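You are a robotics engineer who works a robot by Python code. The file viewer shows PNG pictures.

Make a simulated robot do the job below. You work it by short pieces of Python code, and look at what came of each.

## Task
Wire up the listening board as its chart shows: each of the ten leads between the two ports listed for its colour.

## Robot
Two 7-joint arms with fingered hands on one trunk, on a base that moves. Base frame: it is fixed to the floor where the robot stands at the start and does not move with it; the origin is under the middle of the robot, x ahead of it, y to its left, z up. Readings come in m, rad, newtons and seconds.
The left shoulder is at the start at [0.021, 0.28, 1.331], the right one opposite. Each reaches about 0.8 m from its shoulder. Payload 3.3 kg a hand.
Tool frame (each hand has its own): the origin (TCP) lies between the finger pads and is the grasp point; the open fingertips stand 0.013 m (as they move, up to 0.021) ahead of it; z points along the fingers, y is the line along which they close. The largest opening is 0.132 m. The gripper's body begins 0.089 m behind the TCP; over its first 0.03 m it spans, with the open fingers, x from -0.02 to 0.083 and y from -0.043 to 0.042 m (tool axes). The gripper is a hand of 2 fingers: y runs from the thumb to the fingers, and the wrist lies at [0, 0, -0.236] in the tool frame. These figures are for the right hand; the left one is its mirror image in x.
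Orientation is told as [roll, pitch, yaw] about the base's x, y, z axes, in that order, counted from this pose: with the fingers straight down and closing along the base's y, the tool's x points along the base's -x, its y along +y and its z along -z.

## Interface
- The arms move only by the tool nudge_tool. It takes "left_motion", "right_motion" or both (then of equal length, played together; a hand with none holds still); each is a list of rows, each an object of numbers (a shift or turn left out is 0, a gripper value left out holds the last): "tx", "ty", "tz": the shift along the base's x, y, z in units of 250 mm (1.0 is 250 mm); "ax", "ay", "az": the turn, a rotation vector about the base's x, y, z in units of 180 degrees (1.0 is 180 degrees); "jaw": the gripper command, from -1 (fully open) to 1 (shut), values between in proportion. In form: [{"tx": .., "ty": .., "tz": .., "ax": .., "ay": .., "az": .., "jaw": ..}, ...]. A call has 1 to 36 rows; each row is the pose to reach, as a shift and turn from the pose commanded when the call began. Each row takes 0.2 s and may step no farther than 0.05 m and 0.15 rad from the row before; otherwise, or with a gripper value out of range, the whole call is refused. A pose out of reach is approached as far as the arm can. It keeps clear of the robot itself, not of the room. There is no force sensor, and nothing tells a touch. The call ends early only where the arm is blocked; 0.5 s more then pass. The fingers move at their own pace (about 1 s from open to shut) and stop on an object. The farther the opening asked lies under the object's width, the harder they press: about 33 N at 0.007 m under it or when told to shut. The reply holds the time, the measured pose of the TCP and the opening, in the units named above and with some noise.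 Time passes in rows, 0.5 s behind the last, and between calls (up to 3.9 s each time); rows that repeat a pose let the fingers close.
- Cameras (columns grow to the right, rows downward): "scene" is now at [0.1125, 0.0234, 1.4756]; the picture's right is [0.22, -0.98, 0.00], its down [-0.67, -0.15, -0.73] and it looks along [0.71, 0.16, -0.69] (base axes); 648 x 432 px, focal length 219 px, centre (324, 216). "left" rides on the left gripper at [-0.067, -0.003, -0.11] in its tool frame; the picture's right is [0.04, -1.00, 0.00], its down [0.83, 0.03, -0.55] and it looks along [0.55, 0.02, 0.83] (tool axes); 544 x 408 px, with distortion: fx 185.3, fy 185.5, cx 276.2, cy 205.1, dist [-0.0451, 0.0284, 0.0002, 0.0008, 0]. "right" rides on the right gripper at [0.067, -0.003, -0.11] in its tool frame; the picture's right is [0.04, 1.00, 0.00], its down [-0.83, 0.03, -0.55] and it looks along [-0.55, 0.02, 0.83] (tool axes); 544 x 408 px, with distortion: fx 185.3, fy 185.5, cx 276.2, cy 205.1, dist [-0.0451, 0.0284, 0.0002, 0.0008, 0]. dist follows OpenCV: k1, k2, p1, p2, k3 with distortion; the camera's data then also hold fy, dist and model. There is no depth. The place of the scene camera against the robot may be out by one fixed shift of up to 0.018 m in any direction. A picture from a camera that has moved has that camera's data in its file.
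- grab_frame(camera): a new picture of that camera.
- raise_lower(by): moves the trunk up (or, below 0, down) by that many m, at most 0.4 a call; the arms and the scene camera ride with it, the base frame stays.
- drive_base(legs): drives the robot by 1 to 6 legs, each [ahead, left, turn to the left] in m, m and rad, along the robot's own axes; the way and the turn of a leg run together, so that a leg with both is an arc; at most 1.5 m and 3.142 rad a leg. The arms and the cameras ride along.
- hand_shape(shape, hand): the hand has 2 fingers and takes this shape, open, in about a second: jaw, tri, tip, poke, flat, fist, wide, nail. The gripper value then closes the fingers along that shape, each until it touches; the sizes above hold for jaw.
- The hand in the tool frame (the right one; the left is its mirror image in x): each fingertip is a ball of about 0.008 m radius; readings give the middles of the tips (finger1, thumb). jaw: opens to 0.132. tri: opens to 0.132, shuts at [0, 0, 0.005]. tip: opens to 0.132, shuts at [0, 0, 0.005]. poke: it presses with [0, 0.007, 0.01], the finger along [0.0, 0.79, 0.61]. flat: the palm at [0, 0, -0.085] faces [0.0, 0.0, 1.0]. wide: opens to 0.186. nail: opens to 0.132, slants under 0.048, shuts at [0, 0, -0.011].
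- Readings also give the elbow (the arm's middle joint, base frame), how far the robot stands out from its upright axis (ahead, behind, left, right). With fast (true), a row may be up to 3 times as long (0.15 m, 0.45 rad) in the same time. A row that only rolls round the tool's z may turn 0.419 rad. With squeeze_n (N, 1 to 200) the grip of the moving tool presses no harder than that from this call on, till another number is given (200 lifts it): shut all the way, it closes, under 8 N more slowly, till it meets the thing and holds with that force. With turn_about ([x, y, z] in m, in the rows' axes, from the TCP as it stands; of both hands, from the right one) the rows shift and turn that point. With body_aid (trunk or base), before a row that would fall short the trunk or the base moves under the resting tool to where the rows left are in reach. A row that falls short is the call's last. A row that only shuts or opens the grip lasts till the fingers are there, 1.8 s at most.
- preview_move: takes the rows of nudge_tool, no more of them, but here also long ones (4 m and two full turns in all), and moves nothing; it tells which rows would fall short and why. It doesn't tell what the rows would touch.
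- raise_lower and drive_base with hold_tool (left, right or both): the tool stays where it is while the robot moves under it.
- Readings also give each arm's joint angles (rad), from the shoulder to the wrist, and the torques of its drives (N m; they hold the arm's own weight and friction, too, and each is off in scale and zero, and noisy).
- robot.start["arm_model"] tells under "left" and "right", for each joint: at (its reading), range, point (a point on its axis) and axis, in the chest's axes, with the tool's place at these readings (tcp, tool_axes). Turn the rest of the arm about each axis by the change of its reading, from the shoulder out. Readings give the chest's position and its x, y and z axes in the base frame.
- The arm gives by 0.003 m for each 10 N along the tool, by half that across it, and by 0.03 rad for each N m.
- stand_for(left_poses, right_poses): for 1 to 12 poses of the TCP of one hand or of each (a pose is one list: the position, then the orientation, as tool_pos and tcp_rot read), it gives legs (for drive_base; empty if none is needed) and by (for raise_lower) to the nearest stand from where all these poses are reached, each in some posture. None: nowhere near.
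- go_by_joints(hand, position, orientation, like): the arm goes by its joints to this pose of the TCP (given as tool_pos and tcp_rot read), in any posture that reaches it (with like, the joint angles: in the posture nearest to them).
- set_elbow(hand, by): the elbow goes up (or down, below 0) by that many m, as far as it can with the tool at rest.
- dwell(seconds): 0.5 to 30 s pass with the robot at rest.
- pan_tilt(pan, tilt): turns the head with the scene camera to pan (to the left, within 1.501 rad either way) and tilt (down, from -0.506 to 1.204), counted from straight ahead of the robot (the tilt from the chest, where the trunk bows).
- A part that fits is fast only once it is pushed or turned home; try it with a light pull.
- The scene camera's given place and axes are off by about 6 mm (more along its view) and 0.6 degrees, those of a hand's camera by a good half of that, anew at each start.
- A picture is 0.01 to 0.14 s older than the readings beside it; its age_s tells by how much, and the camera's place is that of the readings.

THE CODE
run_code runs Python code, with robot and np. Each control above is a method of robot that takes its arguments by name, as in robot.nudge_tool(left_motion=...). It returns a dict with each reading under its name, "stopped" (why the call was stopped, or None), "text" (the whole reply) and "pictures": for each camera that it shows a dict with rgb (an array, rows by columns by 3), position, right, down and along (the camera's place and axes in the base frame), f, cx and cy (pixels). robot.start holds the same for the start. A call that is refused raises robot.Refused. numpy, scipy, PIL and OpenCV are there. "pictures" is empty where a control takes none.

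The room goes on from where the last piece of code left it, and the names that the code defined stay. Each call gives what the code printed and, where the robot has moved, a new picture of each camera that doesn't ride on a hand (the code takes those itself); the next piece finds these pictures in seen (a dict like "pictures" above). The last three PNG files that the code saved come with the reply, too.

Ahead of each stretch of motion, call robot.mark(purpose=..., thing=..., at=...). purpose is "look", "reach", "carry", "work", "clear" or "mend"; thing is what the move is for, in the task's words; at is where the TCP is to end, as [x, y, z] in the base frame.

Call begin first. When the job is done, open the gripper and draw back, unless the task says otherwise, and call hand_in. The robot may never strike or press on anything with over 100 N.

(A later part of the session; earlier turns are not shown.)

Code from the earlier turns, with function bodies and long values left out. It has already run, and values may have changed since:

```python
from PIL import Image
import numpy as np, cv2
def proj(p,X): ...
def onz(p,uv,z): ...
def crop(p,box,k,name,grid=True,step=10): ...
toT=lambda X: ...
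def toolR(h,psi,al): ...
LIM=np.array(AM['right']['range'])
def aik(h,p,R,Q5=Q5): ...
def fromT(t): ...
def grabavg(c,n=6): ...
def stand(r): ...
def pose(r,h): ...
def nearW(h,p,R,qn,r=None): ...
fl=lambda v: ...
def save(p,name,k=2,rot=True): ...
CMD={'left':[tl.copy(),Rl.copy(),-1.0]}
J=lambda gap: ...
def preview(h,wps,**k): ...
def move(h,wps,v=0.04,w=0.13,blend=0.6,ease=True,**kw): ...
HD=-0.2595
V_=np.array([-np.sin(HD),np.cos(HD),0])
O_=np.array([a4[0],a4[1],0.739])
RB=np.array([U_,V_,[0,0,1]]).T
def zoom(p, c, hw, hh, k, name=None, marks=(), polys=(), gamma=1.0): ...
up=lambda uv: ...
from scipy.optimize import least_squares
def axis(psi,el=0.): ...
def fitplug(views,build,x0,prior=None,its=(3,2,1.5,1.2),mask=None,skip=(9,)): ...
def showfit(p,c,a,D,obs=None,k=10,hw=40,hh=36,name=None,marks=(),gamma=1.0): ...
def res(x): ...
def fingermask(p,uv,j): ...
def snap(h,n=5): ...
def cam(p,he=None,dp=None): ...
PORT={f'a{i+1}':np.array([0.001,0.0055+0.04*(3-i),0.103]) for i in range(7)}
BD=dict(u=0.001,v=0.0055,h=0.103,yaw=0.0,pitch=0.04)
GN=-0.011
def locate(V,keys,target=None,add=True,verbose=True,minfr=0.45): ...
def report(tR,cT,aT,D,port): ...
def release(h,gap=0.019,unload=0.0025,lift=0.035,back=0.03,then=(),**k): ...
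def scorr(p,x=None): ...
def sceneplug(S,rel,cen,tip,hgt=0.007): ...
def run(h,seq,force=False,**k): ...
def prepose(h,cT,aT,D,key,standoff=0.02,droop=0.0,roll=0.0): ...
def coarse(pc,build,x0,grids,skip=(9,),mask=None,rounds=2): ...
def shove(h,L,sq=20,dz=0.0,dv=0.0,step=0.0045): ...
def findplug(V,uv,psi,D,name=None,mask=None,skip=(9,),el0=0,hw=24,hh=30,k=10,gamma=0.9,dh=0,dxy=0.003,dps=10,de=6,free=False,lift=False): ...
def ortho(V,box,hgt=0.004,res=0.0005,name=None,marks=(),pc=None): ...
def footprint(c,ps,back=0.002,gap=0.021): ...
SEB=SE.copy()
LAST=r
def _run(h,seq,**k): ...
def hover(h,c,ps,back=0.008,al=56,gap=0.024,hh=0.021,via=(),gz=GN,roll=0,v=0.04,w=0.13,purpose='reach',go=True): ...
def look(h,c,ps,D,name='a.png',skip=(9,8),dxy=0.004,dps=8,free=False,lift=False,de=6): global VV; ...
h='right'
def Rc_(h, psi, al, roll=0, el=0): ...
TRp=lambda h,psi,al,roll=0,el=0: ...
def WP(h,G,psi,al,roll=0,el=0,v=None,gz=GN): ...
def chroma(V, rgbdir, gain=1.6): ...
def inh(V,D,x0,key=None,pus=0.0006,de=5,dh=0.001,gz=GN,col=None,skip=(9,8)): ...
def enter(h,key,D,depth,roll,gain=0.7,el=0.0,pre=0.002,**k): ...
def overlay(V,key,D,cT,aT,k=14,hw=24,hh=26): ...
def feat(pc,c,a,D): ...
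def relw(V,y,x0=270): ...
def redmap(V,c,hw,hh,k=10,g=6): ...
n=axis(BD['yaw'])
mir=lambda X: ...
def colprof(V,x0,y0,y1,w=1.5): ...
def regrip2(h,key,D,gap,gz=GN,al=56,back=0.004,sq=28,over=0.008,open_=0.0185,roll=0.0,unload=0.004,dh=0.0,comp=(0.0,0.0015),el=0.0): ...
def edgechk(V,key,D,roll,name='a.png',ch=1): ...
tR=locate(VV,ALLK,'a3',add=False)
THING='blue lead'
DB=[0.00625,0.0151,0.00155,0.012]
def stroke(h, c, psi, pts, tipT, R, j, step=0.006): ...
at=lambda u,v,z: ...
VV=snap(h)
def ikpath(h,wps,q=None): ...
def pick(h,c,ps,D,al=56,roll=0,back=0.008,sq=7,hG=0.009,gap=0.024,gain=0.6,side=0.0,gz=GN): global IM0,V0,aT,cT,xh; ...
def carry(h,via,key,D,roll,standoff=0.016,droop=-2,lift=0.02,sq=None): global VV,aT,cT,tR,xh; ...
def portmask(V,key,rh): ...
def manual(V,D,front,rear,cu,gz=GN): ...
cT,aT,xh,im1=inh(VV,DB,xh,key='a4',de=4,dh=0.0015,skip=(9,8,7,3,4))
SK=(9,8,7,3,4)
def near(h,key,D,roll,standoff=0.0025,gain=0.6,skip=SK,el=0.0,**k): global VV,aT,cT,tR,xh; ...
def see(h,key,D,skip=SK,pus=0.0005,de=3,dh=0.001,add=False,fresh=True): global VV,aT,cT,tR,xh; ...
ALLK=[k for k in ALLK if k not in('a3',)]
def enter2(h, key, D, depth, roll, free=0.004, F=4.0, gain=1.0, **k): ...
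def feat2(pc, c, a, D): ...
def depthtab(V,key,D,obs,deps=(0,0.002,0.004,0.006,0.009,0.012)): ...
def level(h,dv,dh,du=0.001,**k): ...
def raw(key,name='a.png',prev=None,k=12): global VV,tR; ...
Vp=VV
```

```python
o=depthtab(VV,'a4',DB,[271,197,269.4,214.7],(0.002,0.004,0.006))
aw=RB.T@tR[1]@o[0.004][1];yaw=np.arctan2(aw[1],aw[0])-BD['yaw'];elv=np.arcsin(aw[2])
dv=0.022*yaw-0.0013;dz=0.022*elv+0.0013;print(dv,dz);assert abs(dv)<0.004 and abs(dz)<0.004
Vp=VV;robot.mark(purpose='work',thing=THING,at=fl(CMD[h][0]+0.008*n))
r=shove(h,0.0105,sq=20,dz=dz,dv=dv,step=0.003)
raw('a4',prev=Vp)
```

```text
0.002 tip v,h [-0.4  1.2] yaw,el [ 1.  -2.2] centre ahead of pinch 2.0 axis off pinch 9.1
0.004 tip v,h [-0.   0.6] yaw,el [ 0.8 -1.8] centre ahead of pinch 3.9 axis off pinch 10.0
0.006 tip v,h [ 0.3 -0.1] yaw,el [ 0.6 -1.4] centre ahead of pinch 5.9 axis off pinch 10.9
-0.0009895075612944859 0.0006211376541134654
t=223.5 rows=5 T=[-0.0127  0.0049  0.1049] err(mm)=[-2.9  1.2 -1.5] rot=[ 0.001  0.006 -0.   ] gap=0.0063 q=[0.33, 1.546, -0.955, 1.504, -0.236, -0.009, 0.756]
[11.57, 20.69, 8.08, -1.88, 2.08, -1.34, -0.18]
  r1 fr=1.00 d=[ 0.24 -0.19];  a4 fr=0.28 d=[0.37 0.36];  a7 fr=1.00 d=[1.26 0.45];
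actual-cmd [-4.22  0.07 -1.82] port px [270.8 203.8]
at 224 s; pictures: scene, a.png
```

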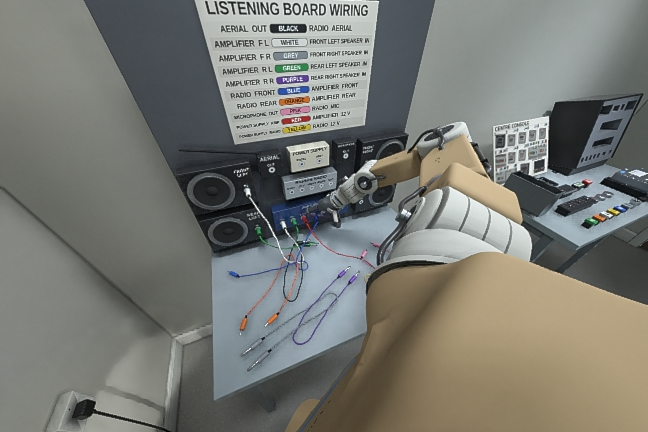

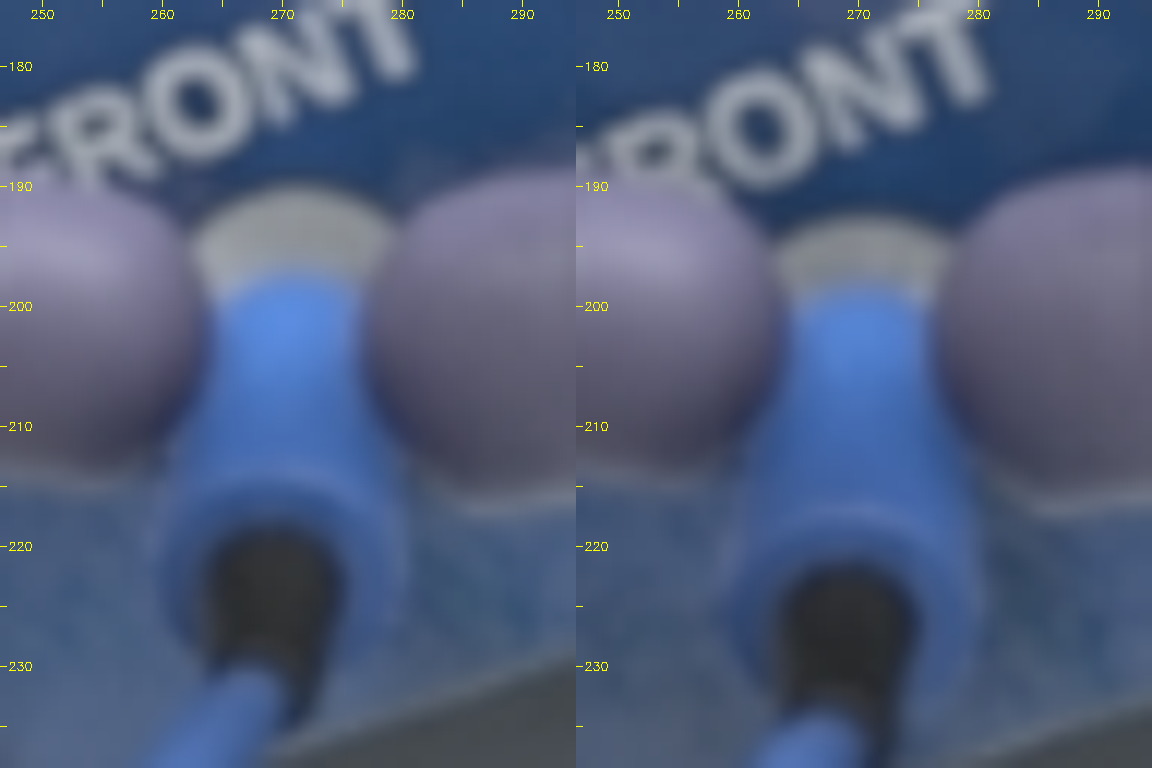

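```python
r=regrip2(h,'a4',DB,0.0033,roll=25,al=54,comp=(-0.0025,0.002),over=0.008)
VV=snap(h);tR=locate(VV,ALLK,'a4',add=False);print('actual-cmd',(RB.T@(tR[0]-CMD[h][0])*1e3).round(2))
_=edgechk(VV,'a4',DB,25)
S=grabavg('scene',8);crop(S,(215,215,335,345),8,'s.png');
```

```text
t=228.6 rows=12 T=[-0.0109  0.0092  0.0948] err(mm)=[-6.1  3.  -3.8] rot=[0.001 0.008 0.002] gap=0.0084 q=[0.297, 1.513, -0.977, 1.522, -0.131, -0.11, 0.761]
[12.54, 24.11, 8.97, -3.03, 2.72, -2.33, -0.12]
  r1 fr=1.00 d=[ 1.5  -0.03];  a4 fr=0.40 d=[ 1.2  -0.44];  a5 fr=0.55 d=[ 1.07 -0.37];  a7 fr=1.00 d=[ 0.89 -0.29];
actual-cmd [-5.26  1.75 -3.99]
home pred [270.53 185.64 269.64 199.92  21.67] per mm [-0.02  0.38 -0.04  0.62  0.19] ring top [270.41 181.38]
at 229 s; pictures: scene, a.png, s.png
```

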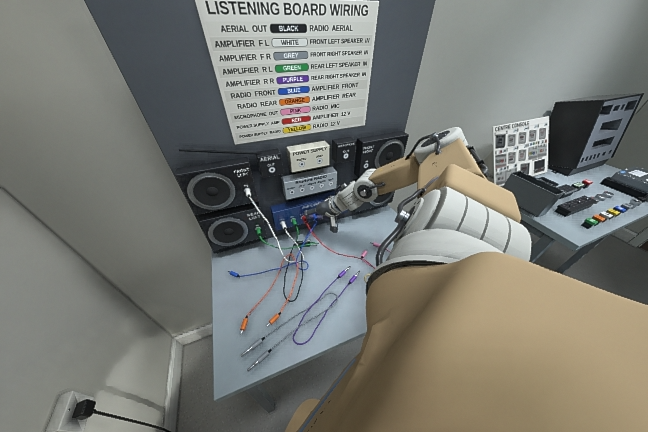

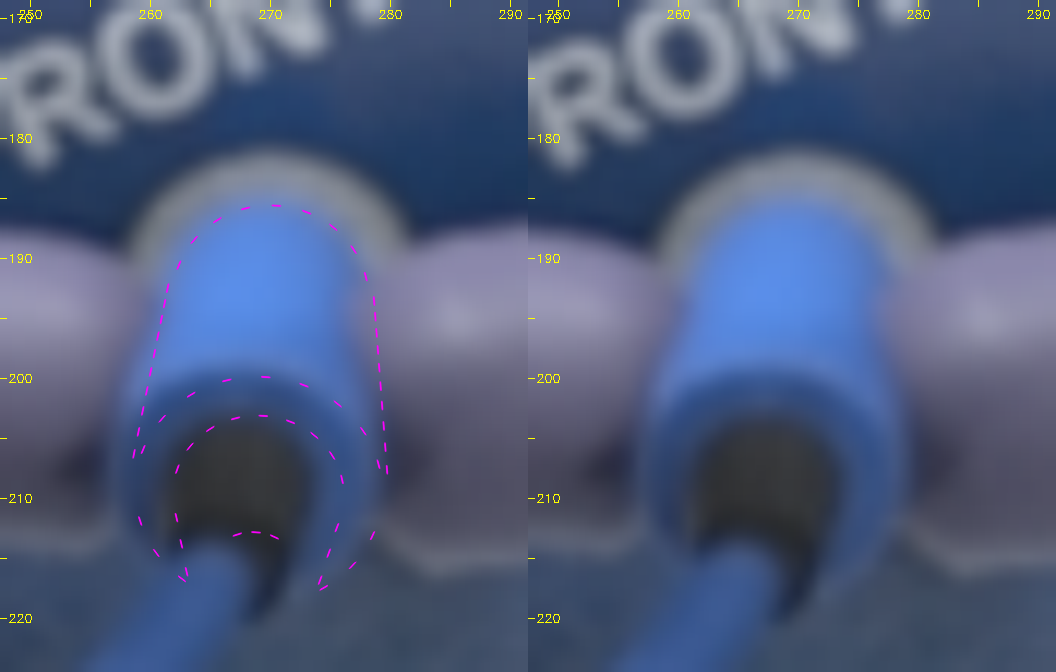

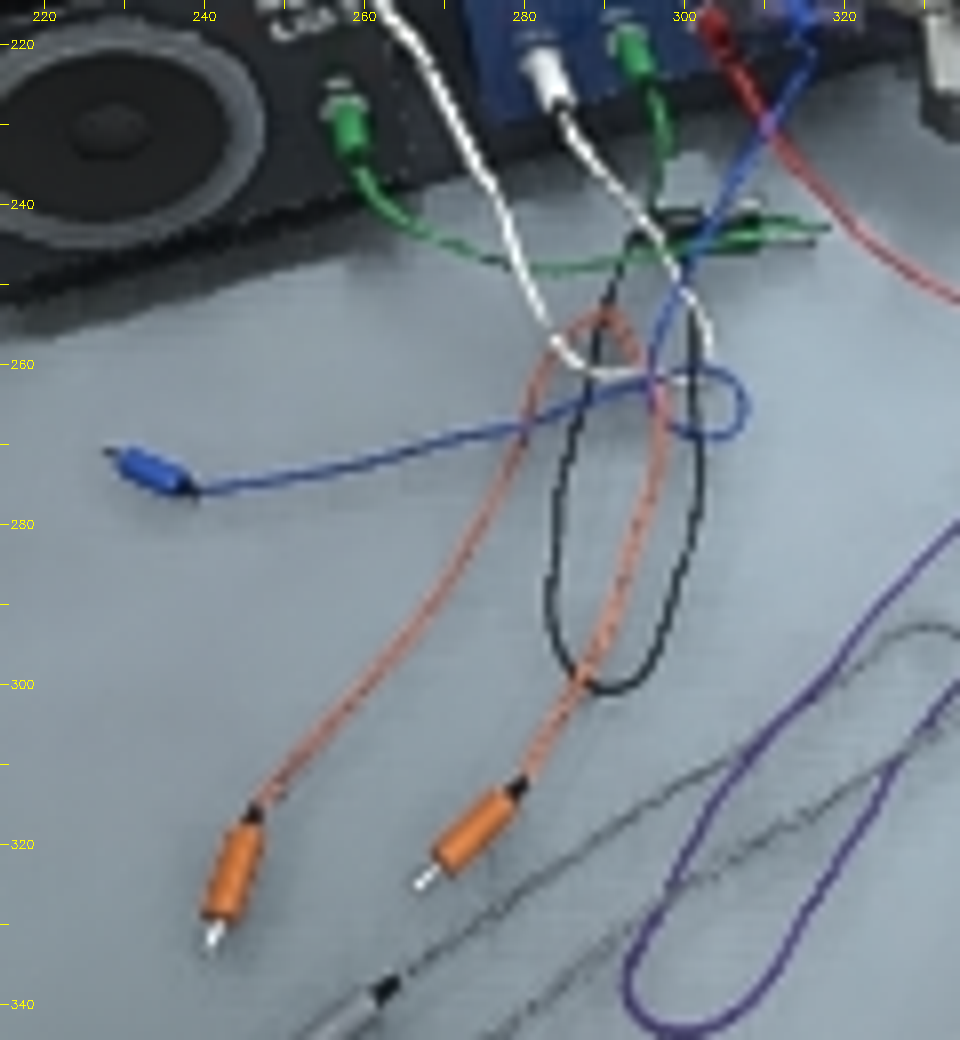

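```python
ALLK=[k for k in ALLK if k!='a4']
Sc=scorr(S,SEB);c,ps=sceneplug(Sc,(279,312.5),(273.6,318.2),(266.5,325))
wps=hover(h,c,ps,hh=0.04,via=[WP(h,(-0.17,0.05,0.16),30,60,10),WP(h,(-0.25,0.16,0.11),90,58)],go=False)
wps=wps[:2]+wps[3:]
ikpath(h,wps)
pv=preview(h,[(CMD[h][0]-0.035*CMD[h][1][:,2]-0.03*n,None,None)]+wps);print(pv['text'][:200]);assert 'every row' in pv['text']
robot.mark(purpose='clear',thing=THING,at=fl(wps[-1][0]))
wps[-1]=wps[-1][:3]+(0.03,)
r=release(h,gap=0.02,unload=0.0055,then=wps)
THING='orange lead'
c,ps,el,im=look(h,c,ps,DB,dxy=0.006,free=True,de=3);save(VV,'b.png',2)
```

```text
scene plug [-0.2924  0.2306  0.007 ] 118.8 len 0.0471
[-0.166  0.054  0.151] [ 0.29  1.85 -0.97  2.17 -0.3  -0.25  0.5 ] margin 0.34 elbow [-0.34 -0.2   0.55]
[-0.25   0.166  0.101] [ 0.48  1.44 -0.95  2.07 -0.66 -0.1  -0.47] margin 0.45 elbow [-0.31 -0.17  0.44]
[-0.292  0.228  0.031] [ 0.68  1.06 -1.13  1.68 -0.87  0.05 -0.99] margin 0.6 elbow [-0.29 -0.09  0.36]
every row is in reach
right fingertips at the last pose, as now bent (base frame): [[0.694, 0.42, 0.78], [0.716, 0.425, 0.781]]
t=235.6 rows=24 T=[-0.2923  0.2286  0.0316] err(mm)=[0.1 0.1 0.7] rot=[ 0.002 -0.    -0.002] gap=0.0228 q=[0.522, 1.019, -0.89, 1.677, -0.983, 0.002, -1.051]
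plug [-0.2935  0.2287  0.0069] psi,el [118.    0.4] [ 6.3  15.18  2.68  8.13] rms 0.18 score 47.5
at 236 s; pictures: scene, a.png, b.png
```

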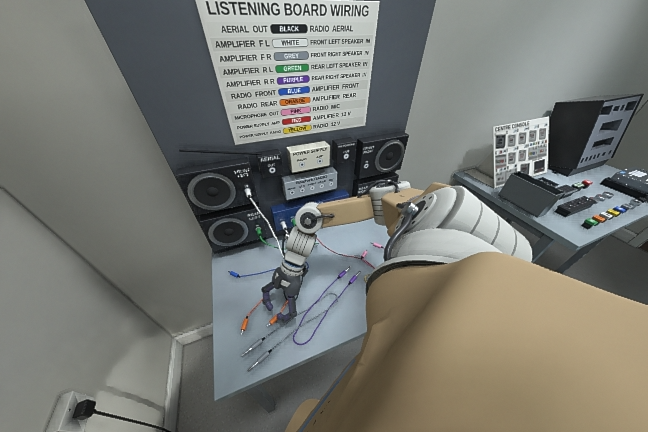

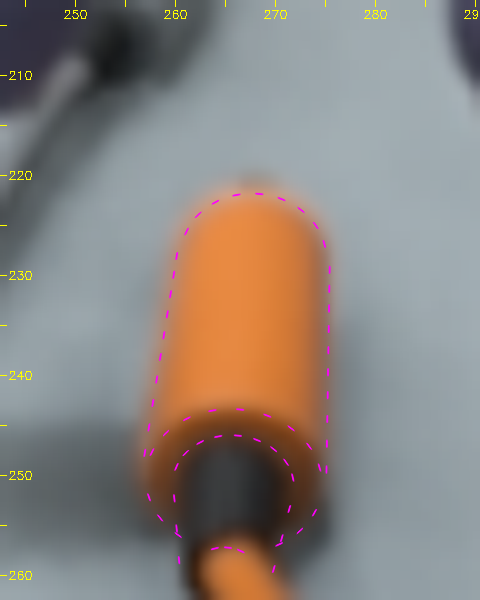

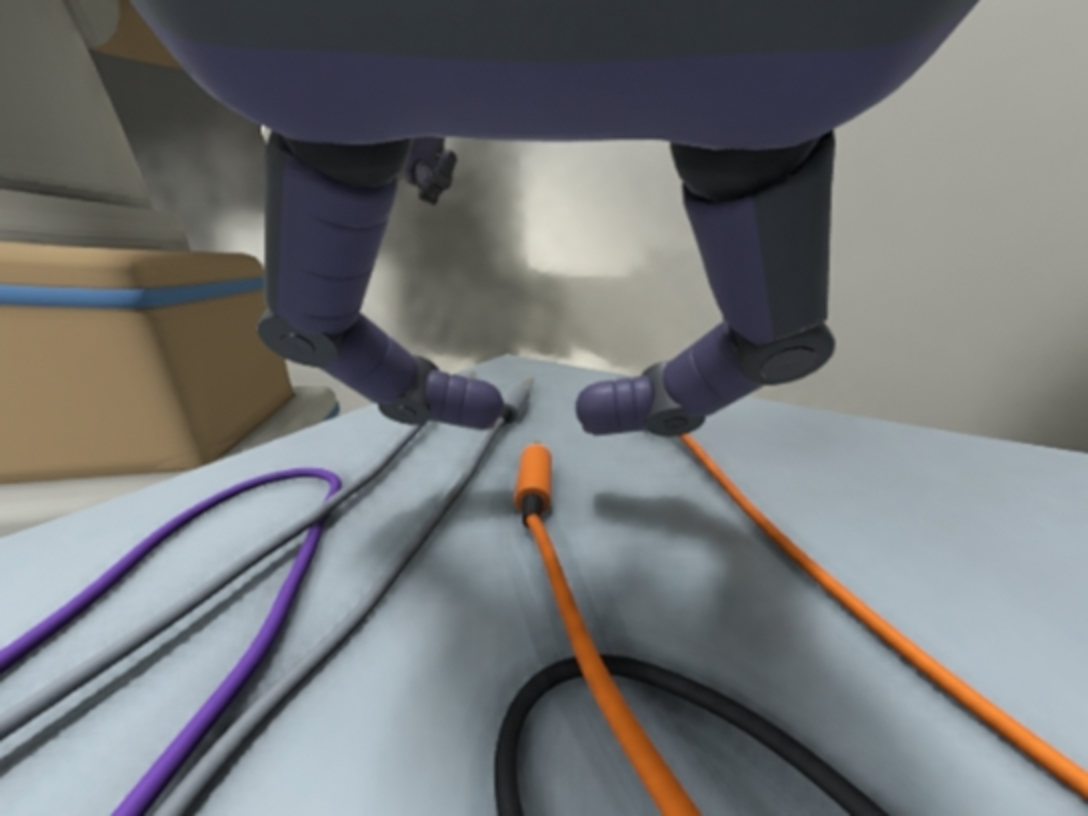

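```python
c,ps,el,im=findplug(VV,(266.5,237),118,DB,skip=(9,8,3,4),dxy=0.002,de=3,mask=fingermask)
ortho(VV,(-0.37,-0.21,0.12,0.30),hgt=0.002,res=0.00025,name='a.png',marks=footprint(c,ps,0.008,0.0124));print(cam(VV)['position'][2]-O_[2])
zoom(VV,(272,200),80,28,8,'b.png',gamma=0.7);
```

```text
plug [-0.2935  0.2287  0.0069] psi,el [118.    0.7] [] rms 0.18 score 42.4
0.08515758532340523
at 236 s; pictures: a.png, b.png
```

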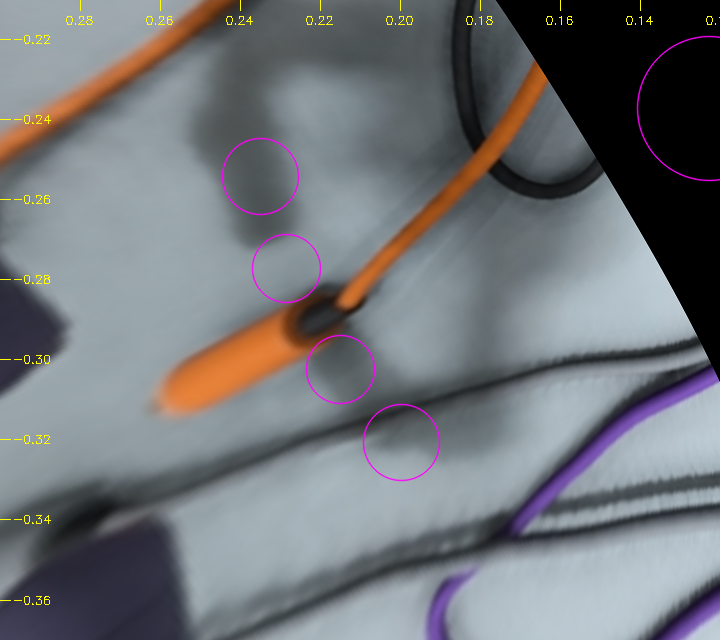

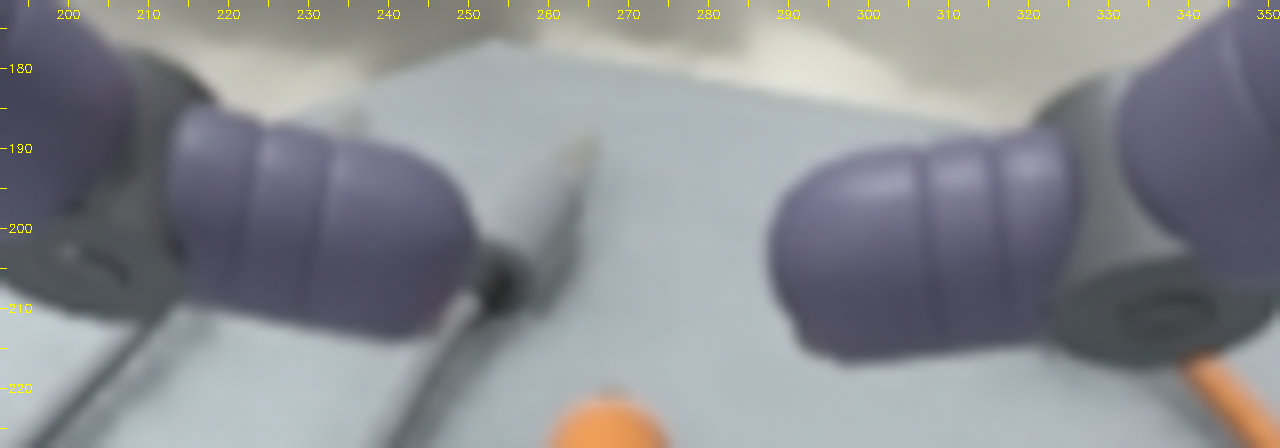

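```python
def carry(h,via,key,D,roll,standoff=0.016,droop=-1,lift=0.02,sq=None,skip=SK):
    global VV,tR,cT,aT,xh
    pw,Rw=prepose(h,cT,aT,D,key,standoff,droop=droop,roll=np.radians(roll))
    robot.mark(purpose='carry',thing=THING,at=fl(pw))
    p,R,_=CMD[h];kw={} if sq is None else dict(squeeze_n=sq)
    r=move(h,[(p+[0,0,lift],R,None,0.012)]+list(via)+[(pw+[0,0,0.001],Rw,None,0.015)],**kw)
    VV=snap(h);tR=locate(VV,ALLK,key);x0=xh.copy();x0[2]-=0.0012;x0[4]+=np.radians(2)
    cT,aT,xh,im1=inh(VV,D,x0,key=key,de=6,dh=0.0015,skip=skip);report(tR,cT,aT,D,PORT[key]);print('actual-cmd',(RB.T@(tR[0]-CMD[h][0])*1e3).round(2))
    Image.fromarray(np.hstack([IM0,im1])).save('a.png');save(VV,'b.png',2);return r
via=[WP(h,(-0.28,0.20,0.075),105,56,2,v=0.03),WP(h,(-0.235,0.09,0.11),55,54,8,v=0.03),WP(h,(-0.16,-0.05,0.13),14,52,18,v=0.025),WP(h,(-0.095,-0.055,0.12),2,54,24,v=0.02)]
ikpath(h,via)
pv=preview(h,via+[WP(h,(-0.052,-0.036,0.106),0,56,25)]);print(pv['text'][:100]);assert 'every row' in pv['text']
r=pick(h,c,ps,DB,roll=3,hG=0.008)
assert abs(xh[2]+0.003)<0.0022 and r[h+'_finger_gap']>0.007
r=carry(h,via,'a5',DB,25)
```

```text
[-0.282  0.206  0.066] [ 0.42  1.19 -0.8   1.88 -0.88 -0.03 -0.75] margin 0.59 elbow [-0.3  -0.13  0.38]
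[-0.232  0.096  0.101] [ 0.29  1.71 -1.24  2.18  0.01 -0.22 -0.09] margin 0.34 elbow [-0.33 -0.2   0.5 ]
[-0.154 -0.046  0.122] [ 0.3   1.87 -1.58  2.01  0.46 -0.18  0.48] margin 0.5 elbow [-0.35 -0.21  0.54]
[-0.089 -0.051  0.112] [ 0.37  1.77 -1.46  1.79  0.27 -0.13  0.78] margin 0.72 elbow [-0.34 -0.2   0.52]
every row is in reach
right fingertips at the last pose, as now bent (base frame): [[0.873, 0.13, 0.
t=238.2 rows=7 T=[-0.2925  0.2291  0.0011] err(mm)=[1.8 2.5 2.2] rot=[ 0.002 -0.001 -0.   ] gap=0.0096 q=[0.527, 0.949, -0.93, 1.527, -0.981, 0.031, -1.11]
[8.53, 10.47, 2.82, 1.96, -0.32, -0.06, 0.02]
in hand: c(mm) [ 7.76 -1.46 -2.97] yaw,el [-0.59 -0.29] rms 0.13 score 26.4
t=244.6 rows=26 T=[-0.0446 -0.0321  0.0979] err(mm)=[-0.2  0.5 -0.9] rot=[-0.001  0.003  0.001] gap=0.0 q=[0.044, 1.667, -0.998, 1.614, 0.122, -0.058, 0.84]
  RR fr=1.00 d=[1.81 0.06];  r1 fr=1.00 d=[1.01 0.18];  r2 fr=1.00 d=[1.06 0.12];  a5 fr=0.95 d=[1.16 0.2 ];  a6 fr=1.00 d=[1.37 0.1 ];
in hand: c(mm) [ 7.76 -2.22 -4.28] yaw,el [-0.81  3.98] rms 0.0 score 3.3
tip-port mm (u,v,h) [-16.01  -2.08   0.04] yaw,el [-2.49  4.55] tilt 48.5
actual-cmd [ 0.04 -0.58 -1.61]
at 245 s; pictures: scene, a.png, b.png
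```

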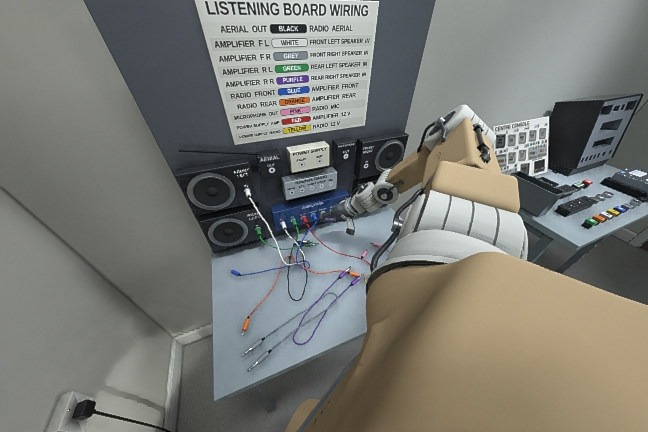

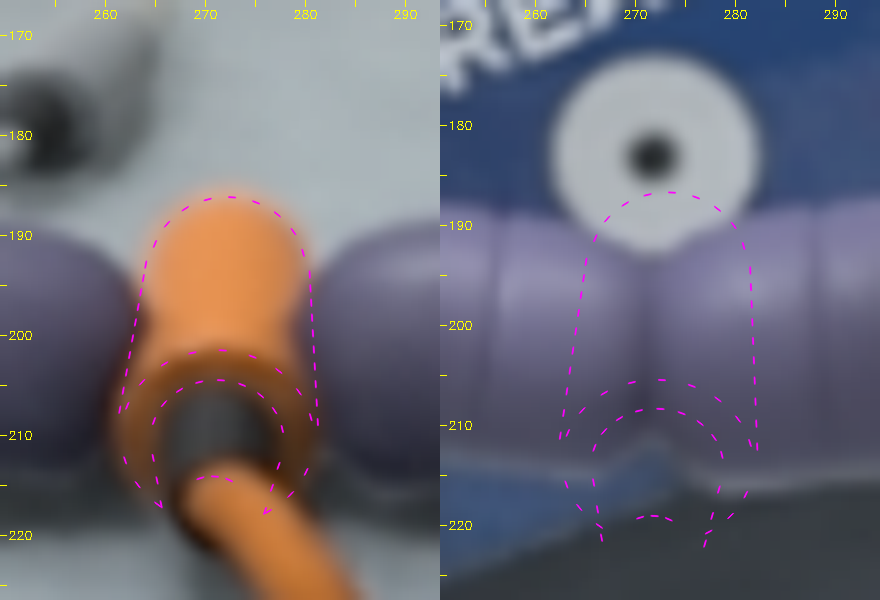

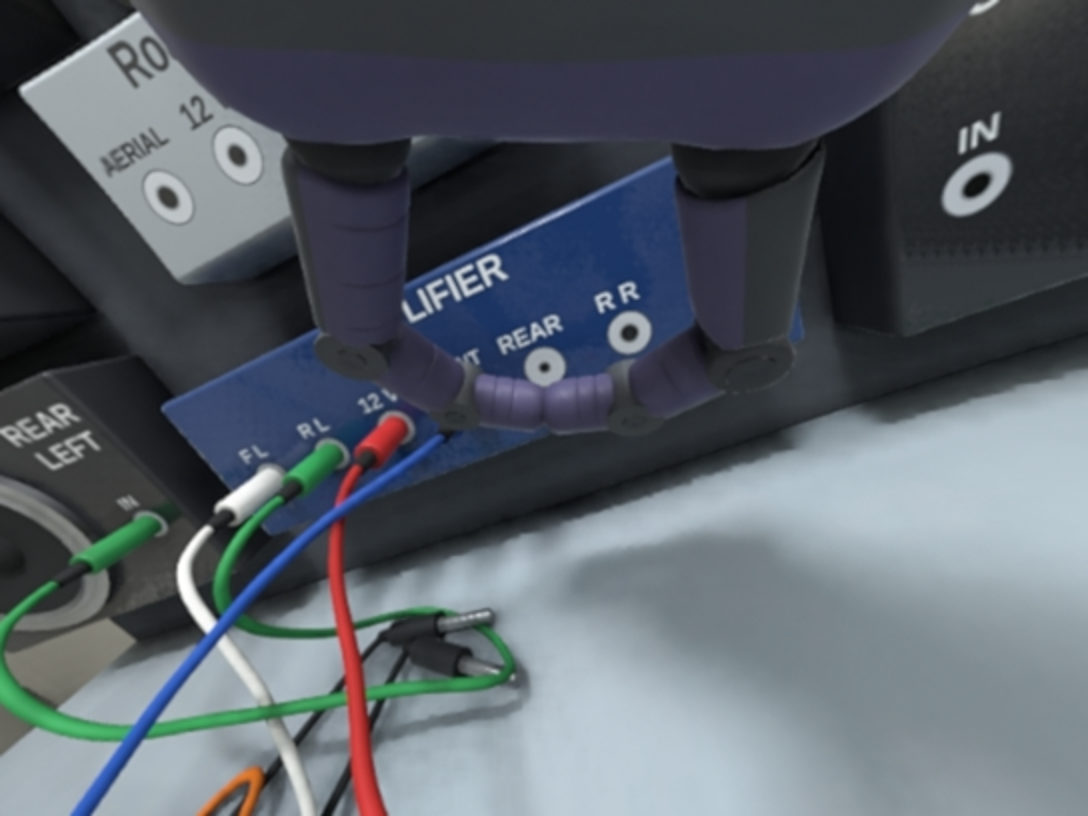

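```python
S=grabavg('scene',10);Sc=scorr(S,SEB);crop(S,(300,235,390,305),12,'s.png',step=5)
t,R=pose(LAST,h);im=crop(S,(310,160,420,250),10,'b.png',step=5).copy()
tp=lambda X:tuple(np.round((proj(Sc,X)-[310,160]+.5)*10).astype(int).tolist())
for z in(0.011,0.089,0.11,0.13,0.15,0.17,0.19,0.21,0.2364):
    X=t-z*R[:,2];cv2.circle(im,tp(X),3,(255,0,0),-1);w=X-Sc['position'];e=np.cross(w,R[:,2]);e/=np.linalg.norm(e)
    for rr,col in((0.03,(0,255,0)),(0.04,(255,255,0)),(0.05,(255,0,255))):
        for s in(1,-1):cv2.circle(im,tp(X+s*rr*e),2,col,-1)
Image.fromarray(im).save('b.png');print(R.T@e, LAST['right_joint angles'])
```

```text
[-0.8898  0.4564  0.    ] [0.044, 1.667, -0.998, 1.614, 0.122, -0.058, 0.84]
at 245 s; pictures: s.png, b.png
```

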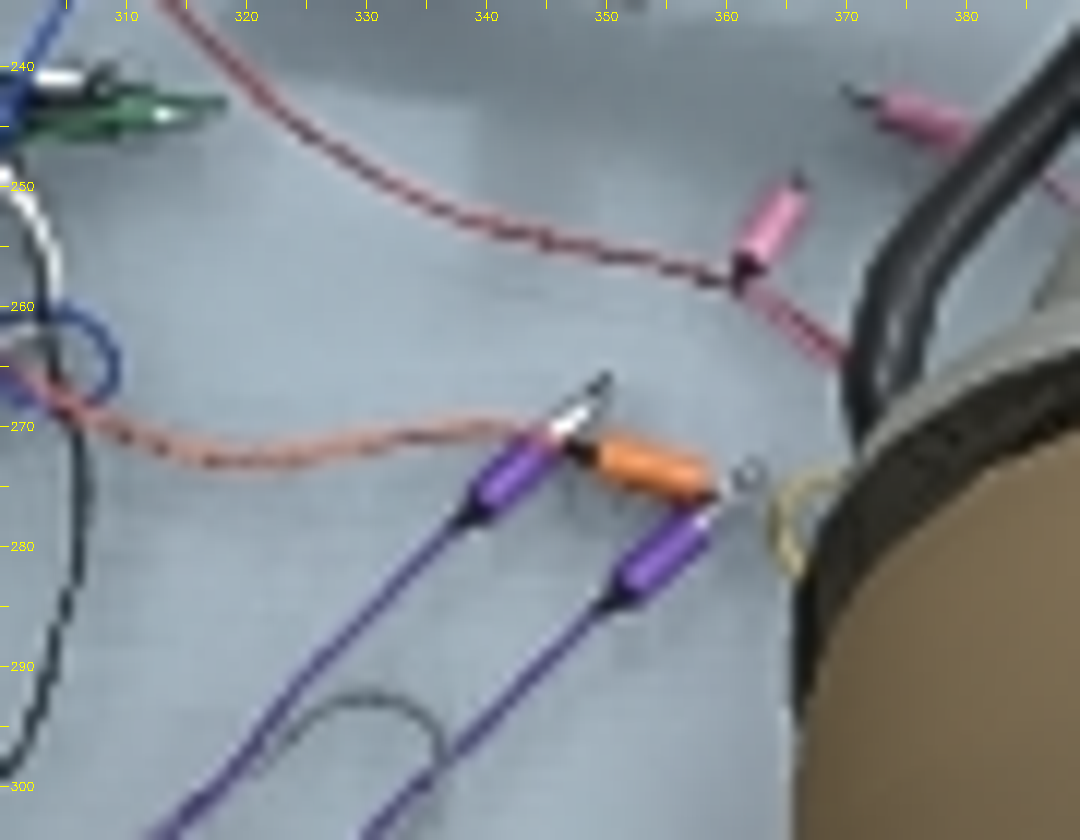

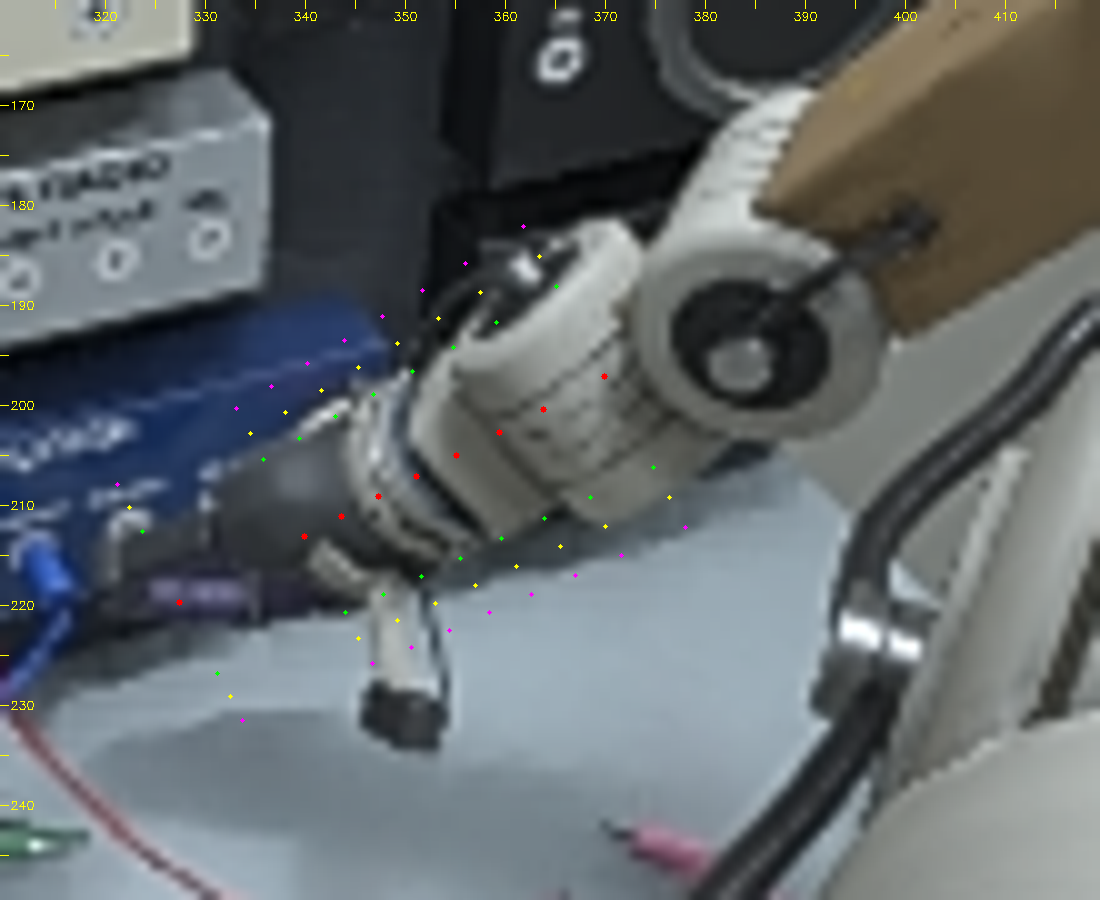

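```python
co,pso=sceneplug(Sc,(347.5,272),(354,273.6),(359,275),hgt=0.014)
cp1,psp1=sceneplug(Sc,(338.5,277.5),(342.3,273.8),(350,266));cp2,psp2=sceneplug(Sc,(350.5,284.5),(355,280.7),(363,273))
def allW(h,p,R,mm=0.1):
    C,A=stand(LAST);Q,E=aik(h,A.T@(p-C),A.T@R,np.linspace(-1.45,1.45,30))
    if not len(Q):print('  none');return
    m=np.minimum(Q-LIM[:,0],LIM[:,1]-Q).min(1)
    for j in np.argsort(-m)[:6]:
        if m[j]>mm:print('  ',round(m[j],2),Q[j].round(2),toT(C+A@E[j]).round(2))
for al in(60,70,80):
    for psi in(pso,):
        p,R,_=WP(h,(co[0],co[1],0.015),psi,al);print(al,psi);allW(h,p,R)
for psi in(-40,-65,-90,-105):
    p,R,_=WP(h,(co[0],co[1],0.06),psi,80);o=nearW(h,p,R,np.array(LAST['right_joint angles']));print(psi,o[0].round(2),round(o[1],2),o[2].round(2))
```

```text
scene plug [-0.2444 -0.0569  0.014 ] -128.7 len 0.04
scene plug [-0.2265 -0.0217  0.007 ] -63.9 len 0.0641
scene plug [-0.2665 -0.05    0.007 ] -68.1 len 0.0651
60 -128.69327442115522
   0.45 [ 1.29  0.07  2.11  1.41  0.95  0.31 -1.7 ] [-0.29  0.16  0.39]
   0.42 [ 1.24  0.05  2.02  1.38  1.05  0.26 -1.64] [-0.29  0.16  0.38]
   0.37 [ 1.34  0.1   2.2   1.43  0.85  0.35 -1.75] [-0.28  0.16  0.4 ]
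   0.32 [ 1.18  0.03  1.92  1.35  1.15  0.2  -1.58] [-0.3   0.16  0.36]
   0.29 [ 1.39  0.13  2.28  1.45  0.75  0.38 -1.81] [-0.28  0.15  0.41]
   0.22 [ 1.12  0.02  1.81  1.32  1.25  0.13 -1.52] [-0.31  0.16  0.35]
70 -128.69327442115522
   0.45 [ 1.33  0.08  2.12  1.58  0.95  0.07 -1.85] [-0.28  0.16  0.4 ]
   0.42 [ 1.27  0.05  2.02  1.57  1.05  0.02 -1.8 ] [-0.29  0.16  0.38]
   0.36 [ 1.39  0.12  2.21  1.6   0.85  0.11 -1.9 ] [-0.28  0.16  0.41]
   0.32 [ 1.2   0.03  1.93  1.54  1.15 -0.04 -1.75] [-0.3   0.16  0.37]
   0.28 [ 1.44  0.16  2.29  1.62  0.75  0.14 -1.96] [-0.27  0.15  0.42]
   0.22 [ 1.13  0.01  1.82  1.52  1.25 -0.1  -1.7 ] [-0.31  0.16  0.35]
80 -128.69327442115522
   0.42 [ 1.31  0.12  2.09  1.7   1.05 -0.18 -1.99] [-0.28  0.15  0.39]
   0.39 [ 1.38  0.16  2.18  1.72  0.95 -0.13 -2.04] [-0.27  0.14  0.41]
   0.32 [ 1.24  0.08  1.99  1.68  1.15 -0.23 -1.94] [-0.29  0.15  0.38]
   0.31 [ 1.44  0.21  2.26  1.73  0.85 -0.09 -2.09] [-0.26  0.14  0.43]
   0.23 [ 1.5   0.26  2.34  1.74  0.75 -0.06 -2.14] [-0.25  0.13  0.44]
   0.22 [ 1.16  0.05  1.89  1.66  1.25 -0.29 -1.9 ] [-0.3   0.16  0.36]
-40 [ 0.19  1.56 -0.84  2.07 -1.01 -0.48  1.83] 0.44 [-0.32 -0.19  0.47]
-65 [ 0.37  1.49 -0.93  2.01 -1.19 -0.44  2.29] 0.28 [-0.31 -0.18  0.45]
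-90 [ 0.56  1.45 -1.07  1.93 -1.27 -0.35  2.71] 0.2 [-0.31 -0.17  0.44]
-105 [ 0.55  1.44 -1.04  1.88 -1.3  -0.3   2.94] 0.07 [-0.31 -0.17  0.44]
at 245 s; pictures: none, as the robot has not moved
```

```python
def famW(h,p,R,mm=0.04,n=59):
    C,A=stand(LAST);Q,E=aik(h,A.T@(p-C),A.T@R,np.linspace(-1.45,1.45,n))
    if not len(Q):print('  none');return
    m=np.minimum(Q-LIM[:,0],LIM[:,1]-Q).min(1);done=[]
    for j in np.argsort(-m):
        if m[j]>mm and all(np.abs(Q[j]-d).max()>0.5 for d in done):done.append(Q[j]);print('  ',round(m[j],2),Q[j].round(2),toT(C+A@E[j]).round(2))
for al,psi in((80,-129),(80,-120),(86,-129),(80,-110)):
    p,R,_=WP(h,(co[0],co[1],0.015),psi,al);print(al,psi);famW(h,p,R)
p,R,_=WP(h,PORT['a5']+[-0.035,0,0],0,80,25);print('a5');famW(h,p,R,0.3)
print(LAST['chest position'],LAST['trunk travel left (down, up)'],toT(np.array(LAST['chest position'])))
```

```text
80 -129
   0.43 [ 1.34  0.14  2.13  1.71  1.   -0.15 -2.01] [-0.27  0.15  0.4 ]
   0.08 [-0.05  0.13  0.74  1.78  0.   -1.92  0.64] [-0.49 -0.02  0.2 ]
   0.08 [ 1.58  1.29 -2.46  1.73 -0.85 -0.09 -2.93] [-0.27 -0.13  0.46]
   0.06 [ 0.08  0.04  1.    1.76 -0.55 -1.94  0.91] [-0.48  0.01  0.2 ]
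   0.06 [-0.13  0.26  0.49  1.76  0.55 -1.94  0.36] [-0.48 -0.06  0.21]
80 -120
   0.45 [ 1.33  0.11  2.11  1.73  1.   -0.19 -2.15] [-0.28  0.15  0.4 ]
   0.1 [-0.07  0.12  0.72  1.81  0.   -1.9   0.5 ] [-0.49 -0.03  0.2 ]
   0.08 [ 0.06  0.03  0.98  1.78 -0.55 -1.93  0.77] [-0.48  0.01  0.2 ]
   0.08 [-0.15  0.26  0.47  1.78  0.55 -1.93  0.23] [-0.48 -0.06  0.21]
86 -129
   0.42 [ 1.34  0.2   2.15  1.76  1.05 -0.27 -2.12] [-0.27  0.13  0.4 ]
   0.13 [-0.02  0.04  0.87  1.84  0.   -1.87  0.51] [-0.5 -0.   0.2]
   0.11 [ 0.12 -0.03  1.13  1.82 -0.55 -1.89  0.78] [-0.48  0.03  0.2 ]
   0.11 [-0.12  0.17  0.62  1.82  0.55 -1.89  0.24] [-0.49 -0.04  0.2 ]
   0.05 [-0.16  0.33  0.38  1.76  1.05 -1.96  0.  ] [-0.47 -0.08  0.21]
80 -110
   0.47 [ 1.31  0.07  2.09  1.76  1.   -0.24 -2.3 ] [-0.29  0.16  0.39]
   0.13 [ 0.2   1.29 -0.67  1.71 -1.3  -0.39  2.87] [-0.32 -0.16  0.39]
   0.13 [-0.09  0.12  0.71  1.83  0.   -1.88  0.35] [-0.5  -0.03  0.2 ]
   0.11 [-0.17  0.26  0.46  1.81  0.55 -1.9   0.08] [-0.49 -0.06  0.21]
   0.11 [ 0.03  0.03  0.96  1.81 -0.55 -1.9   0.62] [-0.49  0.01  0.2 ]
   0.07 [ 0.62  1.36 -1.24  1.74 -1.15 -0.31  2.93] [-0.3  -0.16  0.42]
   0.04 [-0.18  0.43  0.21  1.75  1.05 -1.97 -0.16] [-0.46 -0.09  0.22]
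a5
   0.77 [ 1.26  1.37 -1.78  0.98 -0.7   0.55  0.56] [-0.28 -0.14  0.45]
   0.52 [ 0.89  1.33 -1.18  0.88 -0.95  0.44  0.34] [-0.28 -0.14  0.43]
   0.32 [ 0.66  0.64  1.41  0.74 -1.15 -1.67 -1.06] [-0.3  -0.04  0.32]
[0.2908, 0.5324, 1.2251] [-0.506, 0.255] [-0.718   0.2223  0.4861]
at 245 s; pictures: none, as the robot has not moved
```

```python
w2=WP(h,(co[0],co[1],0.05),42,80)
wps=[WP(h,(-0.12,-0.04,0.135),8,60,14),(WP(h,(-0.2,-0.05,0.10),30,74,3)[:2]+(J(0.024),)),(w2[0],w2[1],J(0.024),0.025)]
ikpath(h,wps);robot.mark(purpose='mend',thing=THING,at=fl(w2[0]))
r=move(h,wps)
VV=snap(h);save(VV,'b.png',2)
ortho(VV,(-0.31,-0.17,-0.12,0.03),hgt=0.009,res=0.00022,name='a.png');
```

```text
[-0.115 -0.037  0.126] [ 0.03  1.9  -1.04  1.95  0.04 -0.19  0.77] margin 0.56 elbow [-0.33 -0.19  0.56]
[-0.198 -0.048  0.089] [-0.1   1.91 -0.91  2.04 -0.22 -0.14  0.43] margin 0.48 elbow [-0.32 -0.18  0.56]
[-0.243 -0.056  0.039] [-0.17  1.76 -0.87  2.02 -0.34 -0.25  0.18] margin 0.49 elbow [-0.32 -0.19  0.51]
t=247.2 rows=11 T=[-0.2431 -0.0568  0.039 ] err(mm)=[-0.1 -1.2 -0.2] rot=[ 0.002 -0.003  0.   ] gap=0.0219 q=[-0.204, 1.778, -0.869, 2.026, -0.293, -0.241, 0.183]
at 247 s; pictures: scene, b.png, a.png
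```

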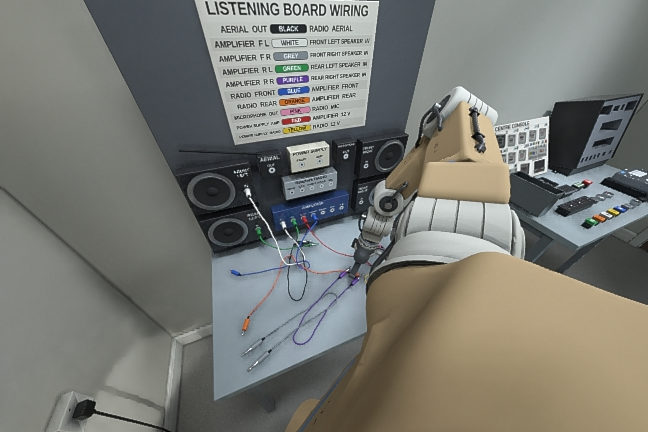

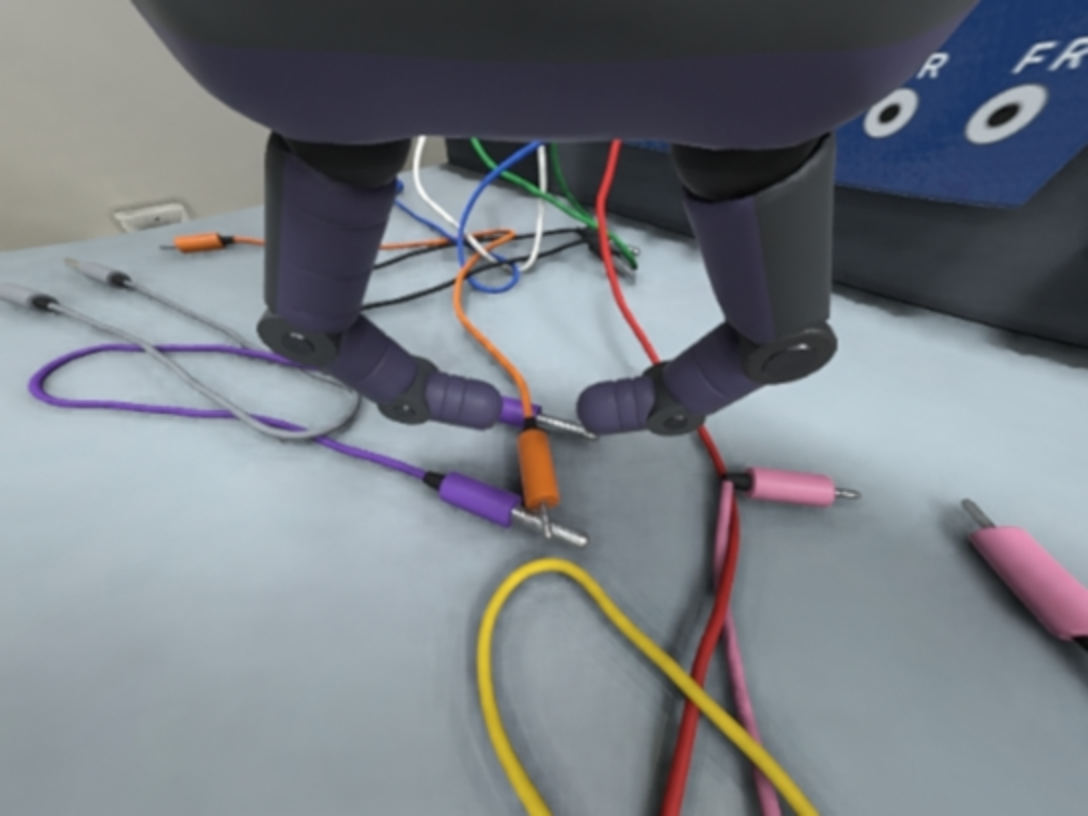

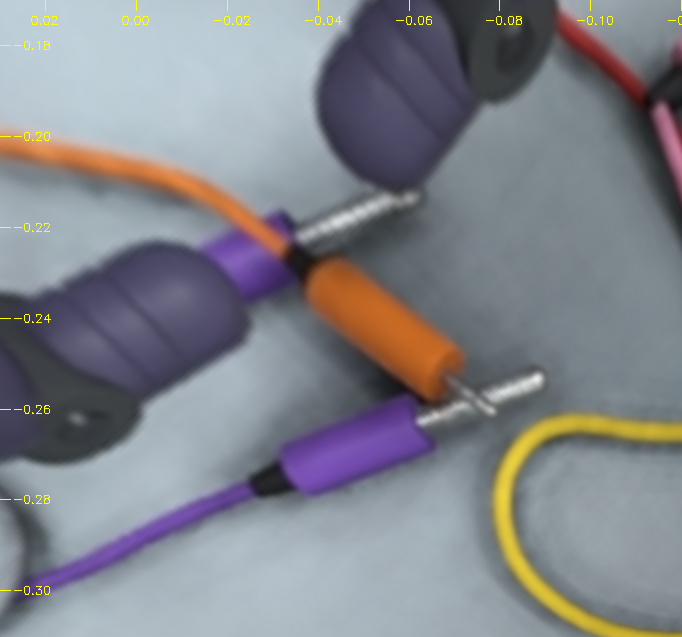

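```python
DJr=[0.0063,0.0152,0.0031,0.029]
pc=cam(VV);build=lambda x,j:(fromT(x[:3]),axis(x[3],x[4]),DB)
x,s=coarse(pc,build,[*toT(onz(pc,up((269.5,234)),O_[2]+0.013)),np.radians(-132),0],[((0,np.linspace(-.003,.003,9)),(1,np.linspace(-.003,.003,9))),((3,np.linspace(-.1,.1,7)),(4,np.linspace(-.15,.15,7)))],(9,8),fingermask,3)
x,obs,e=fitplug([pc],build,x,its=(1,0.8),mask=fingermask,skip=(9,8),prior=lambda x:np.array([(x[2]-0.013)/0.002]));print(x[:3].round(4),np.degrees(x[3:]).round(1),e)
xo=x.copy();i0=showfit(pc,*build(x,0),k=9,hw=22,hh=32)
cp2,psp2,_,i2=findplug(VV,(240,250),-70,DJr,skip=(9,8),dxy=0.003,k=9,hw=44,hh=32,de=3)
Image.fromarray(np.hstack([i0,i2])).save('b.png')
G=xo[:3]-0.003*(RB.T@axis(xo[3]))
ortho(VV,(-0.31,-0.17,-0.12,0.03),hgt=0.009,res=0.00025,name='a.png',marks=[(g+0.004*(RB.T@axis(np.radians(38)))*(k>1),r_) for k,(g,r_) in enumerate(footprint(G,38,0,0.02)[:4])]);
```

```text
[-0.245  -0.0573  0.0135] [-126.3   -5.4] 0.2645195106180987
plug [-0.2675 -0.048   0.0068] psi,el [-67.6   0. ] [] rms 0.27 score 30.9
at 247 s; pictures: b.png, a.png
```

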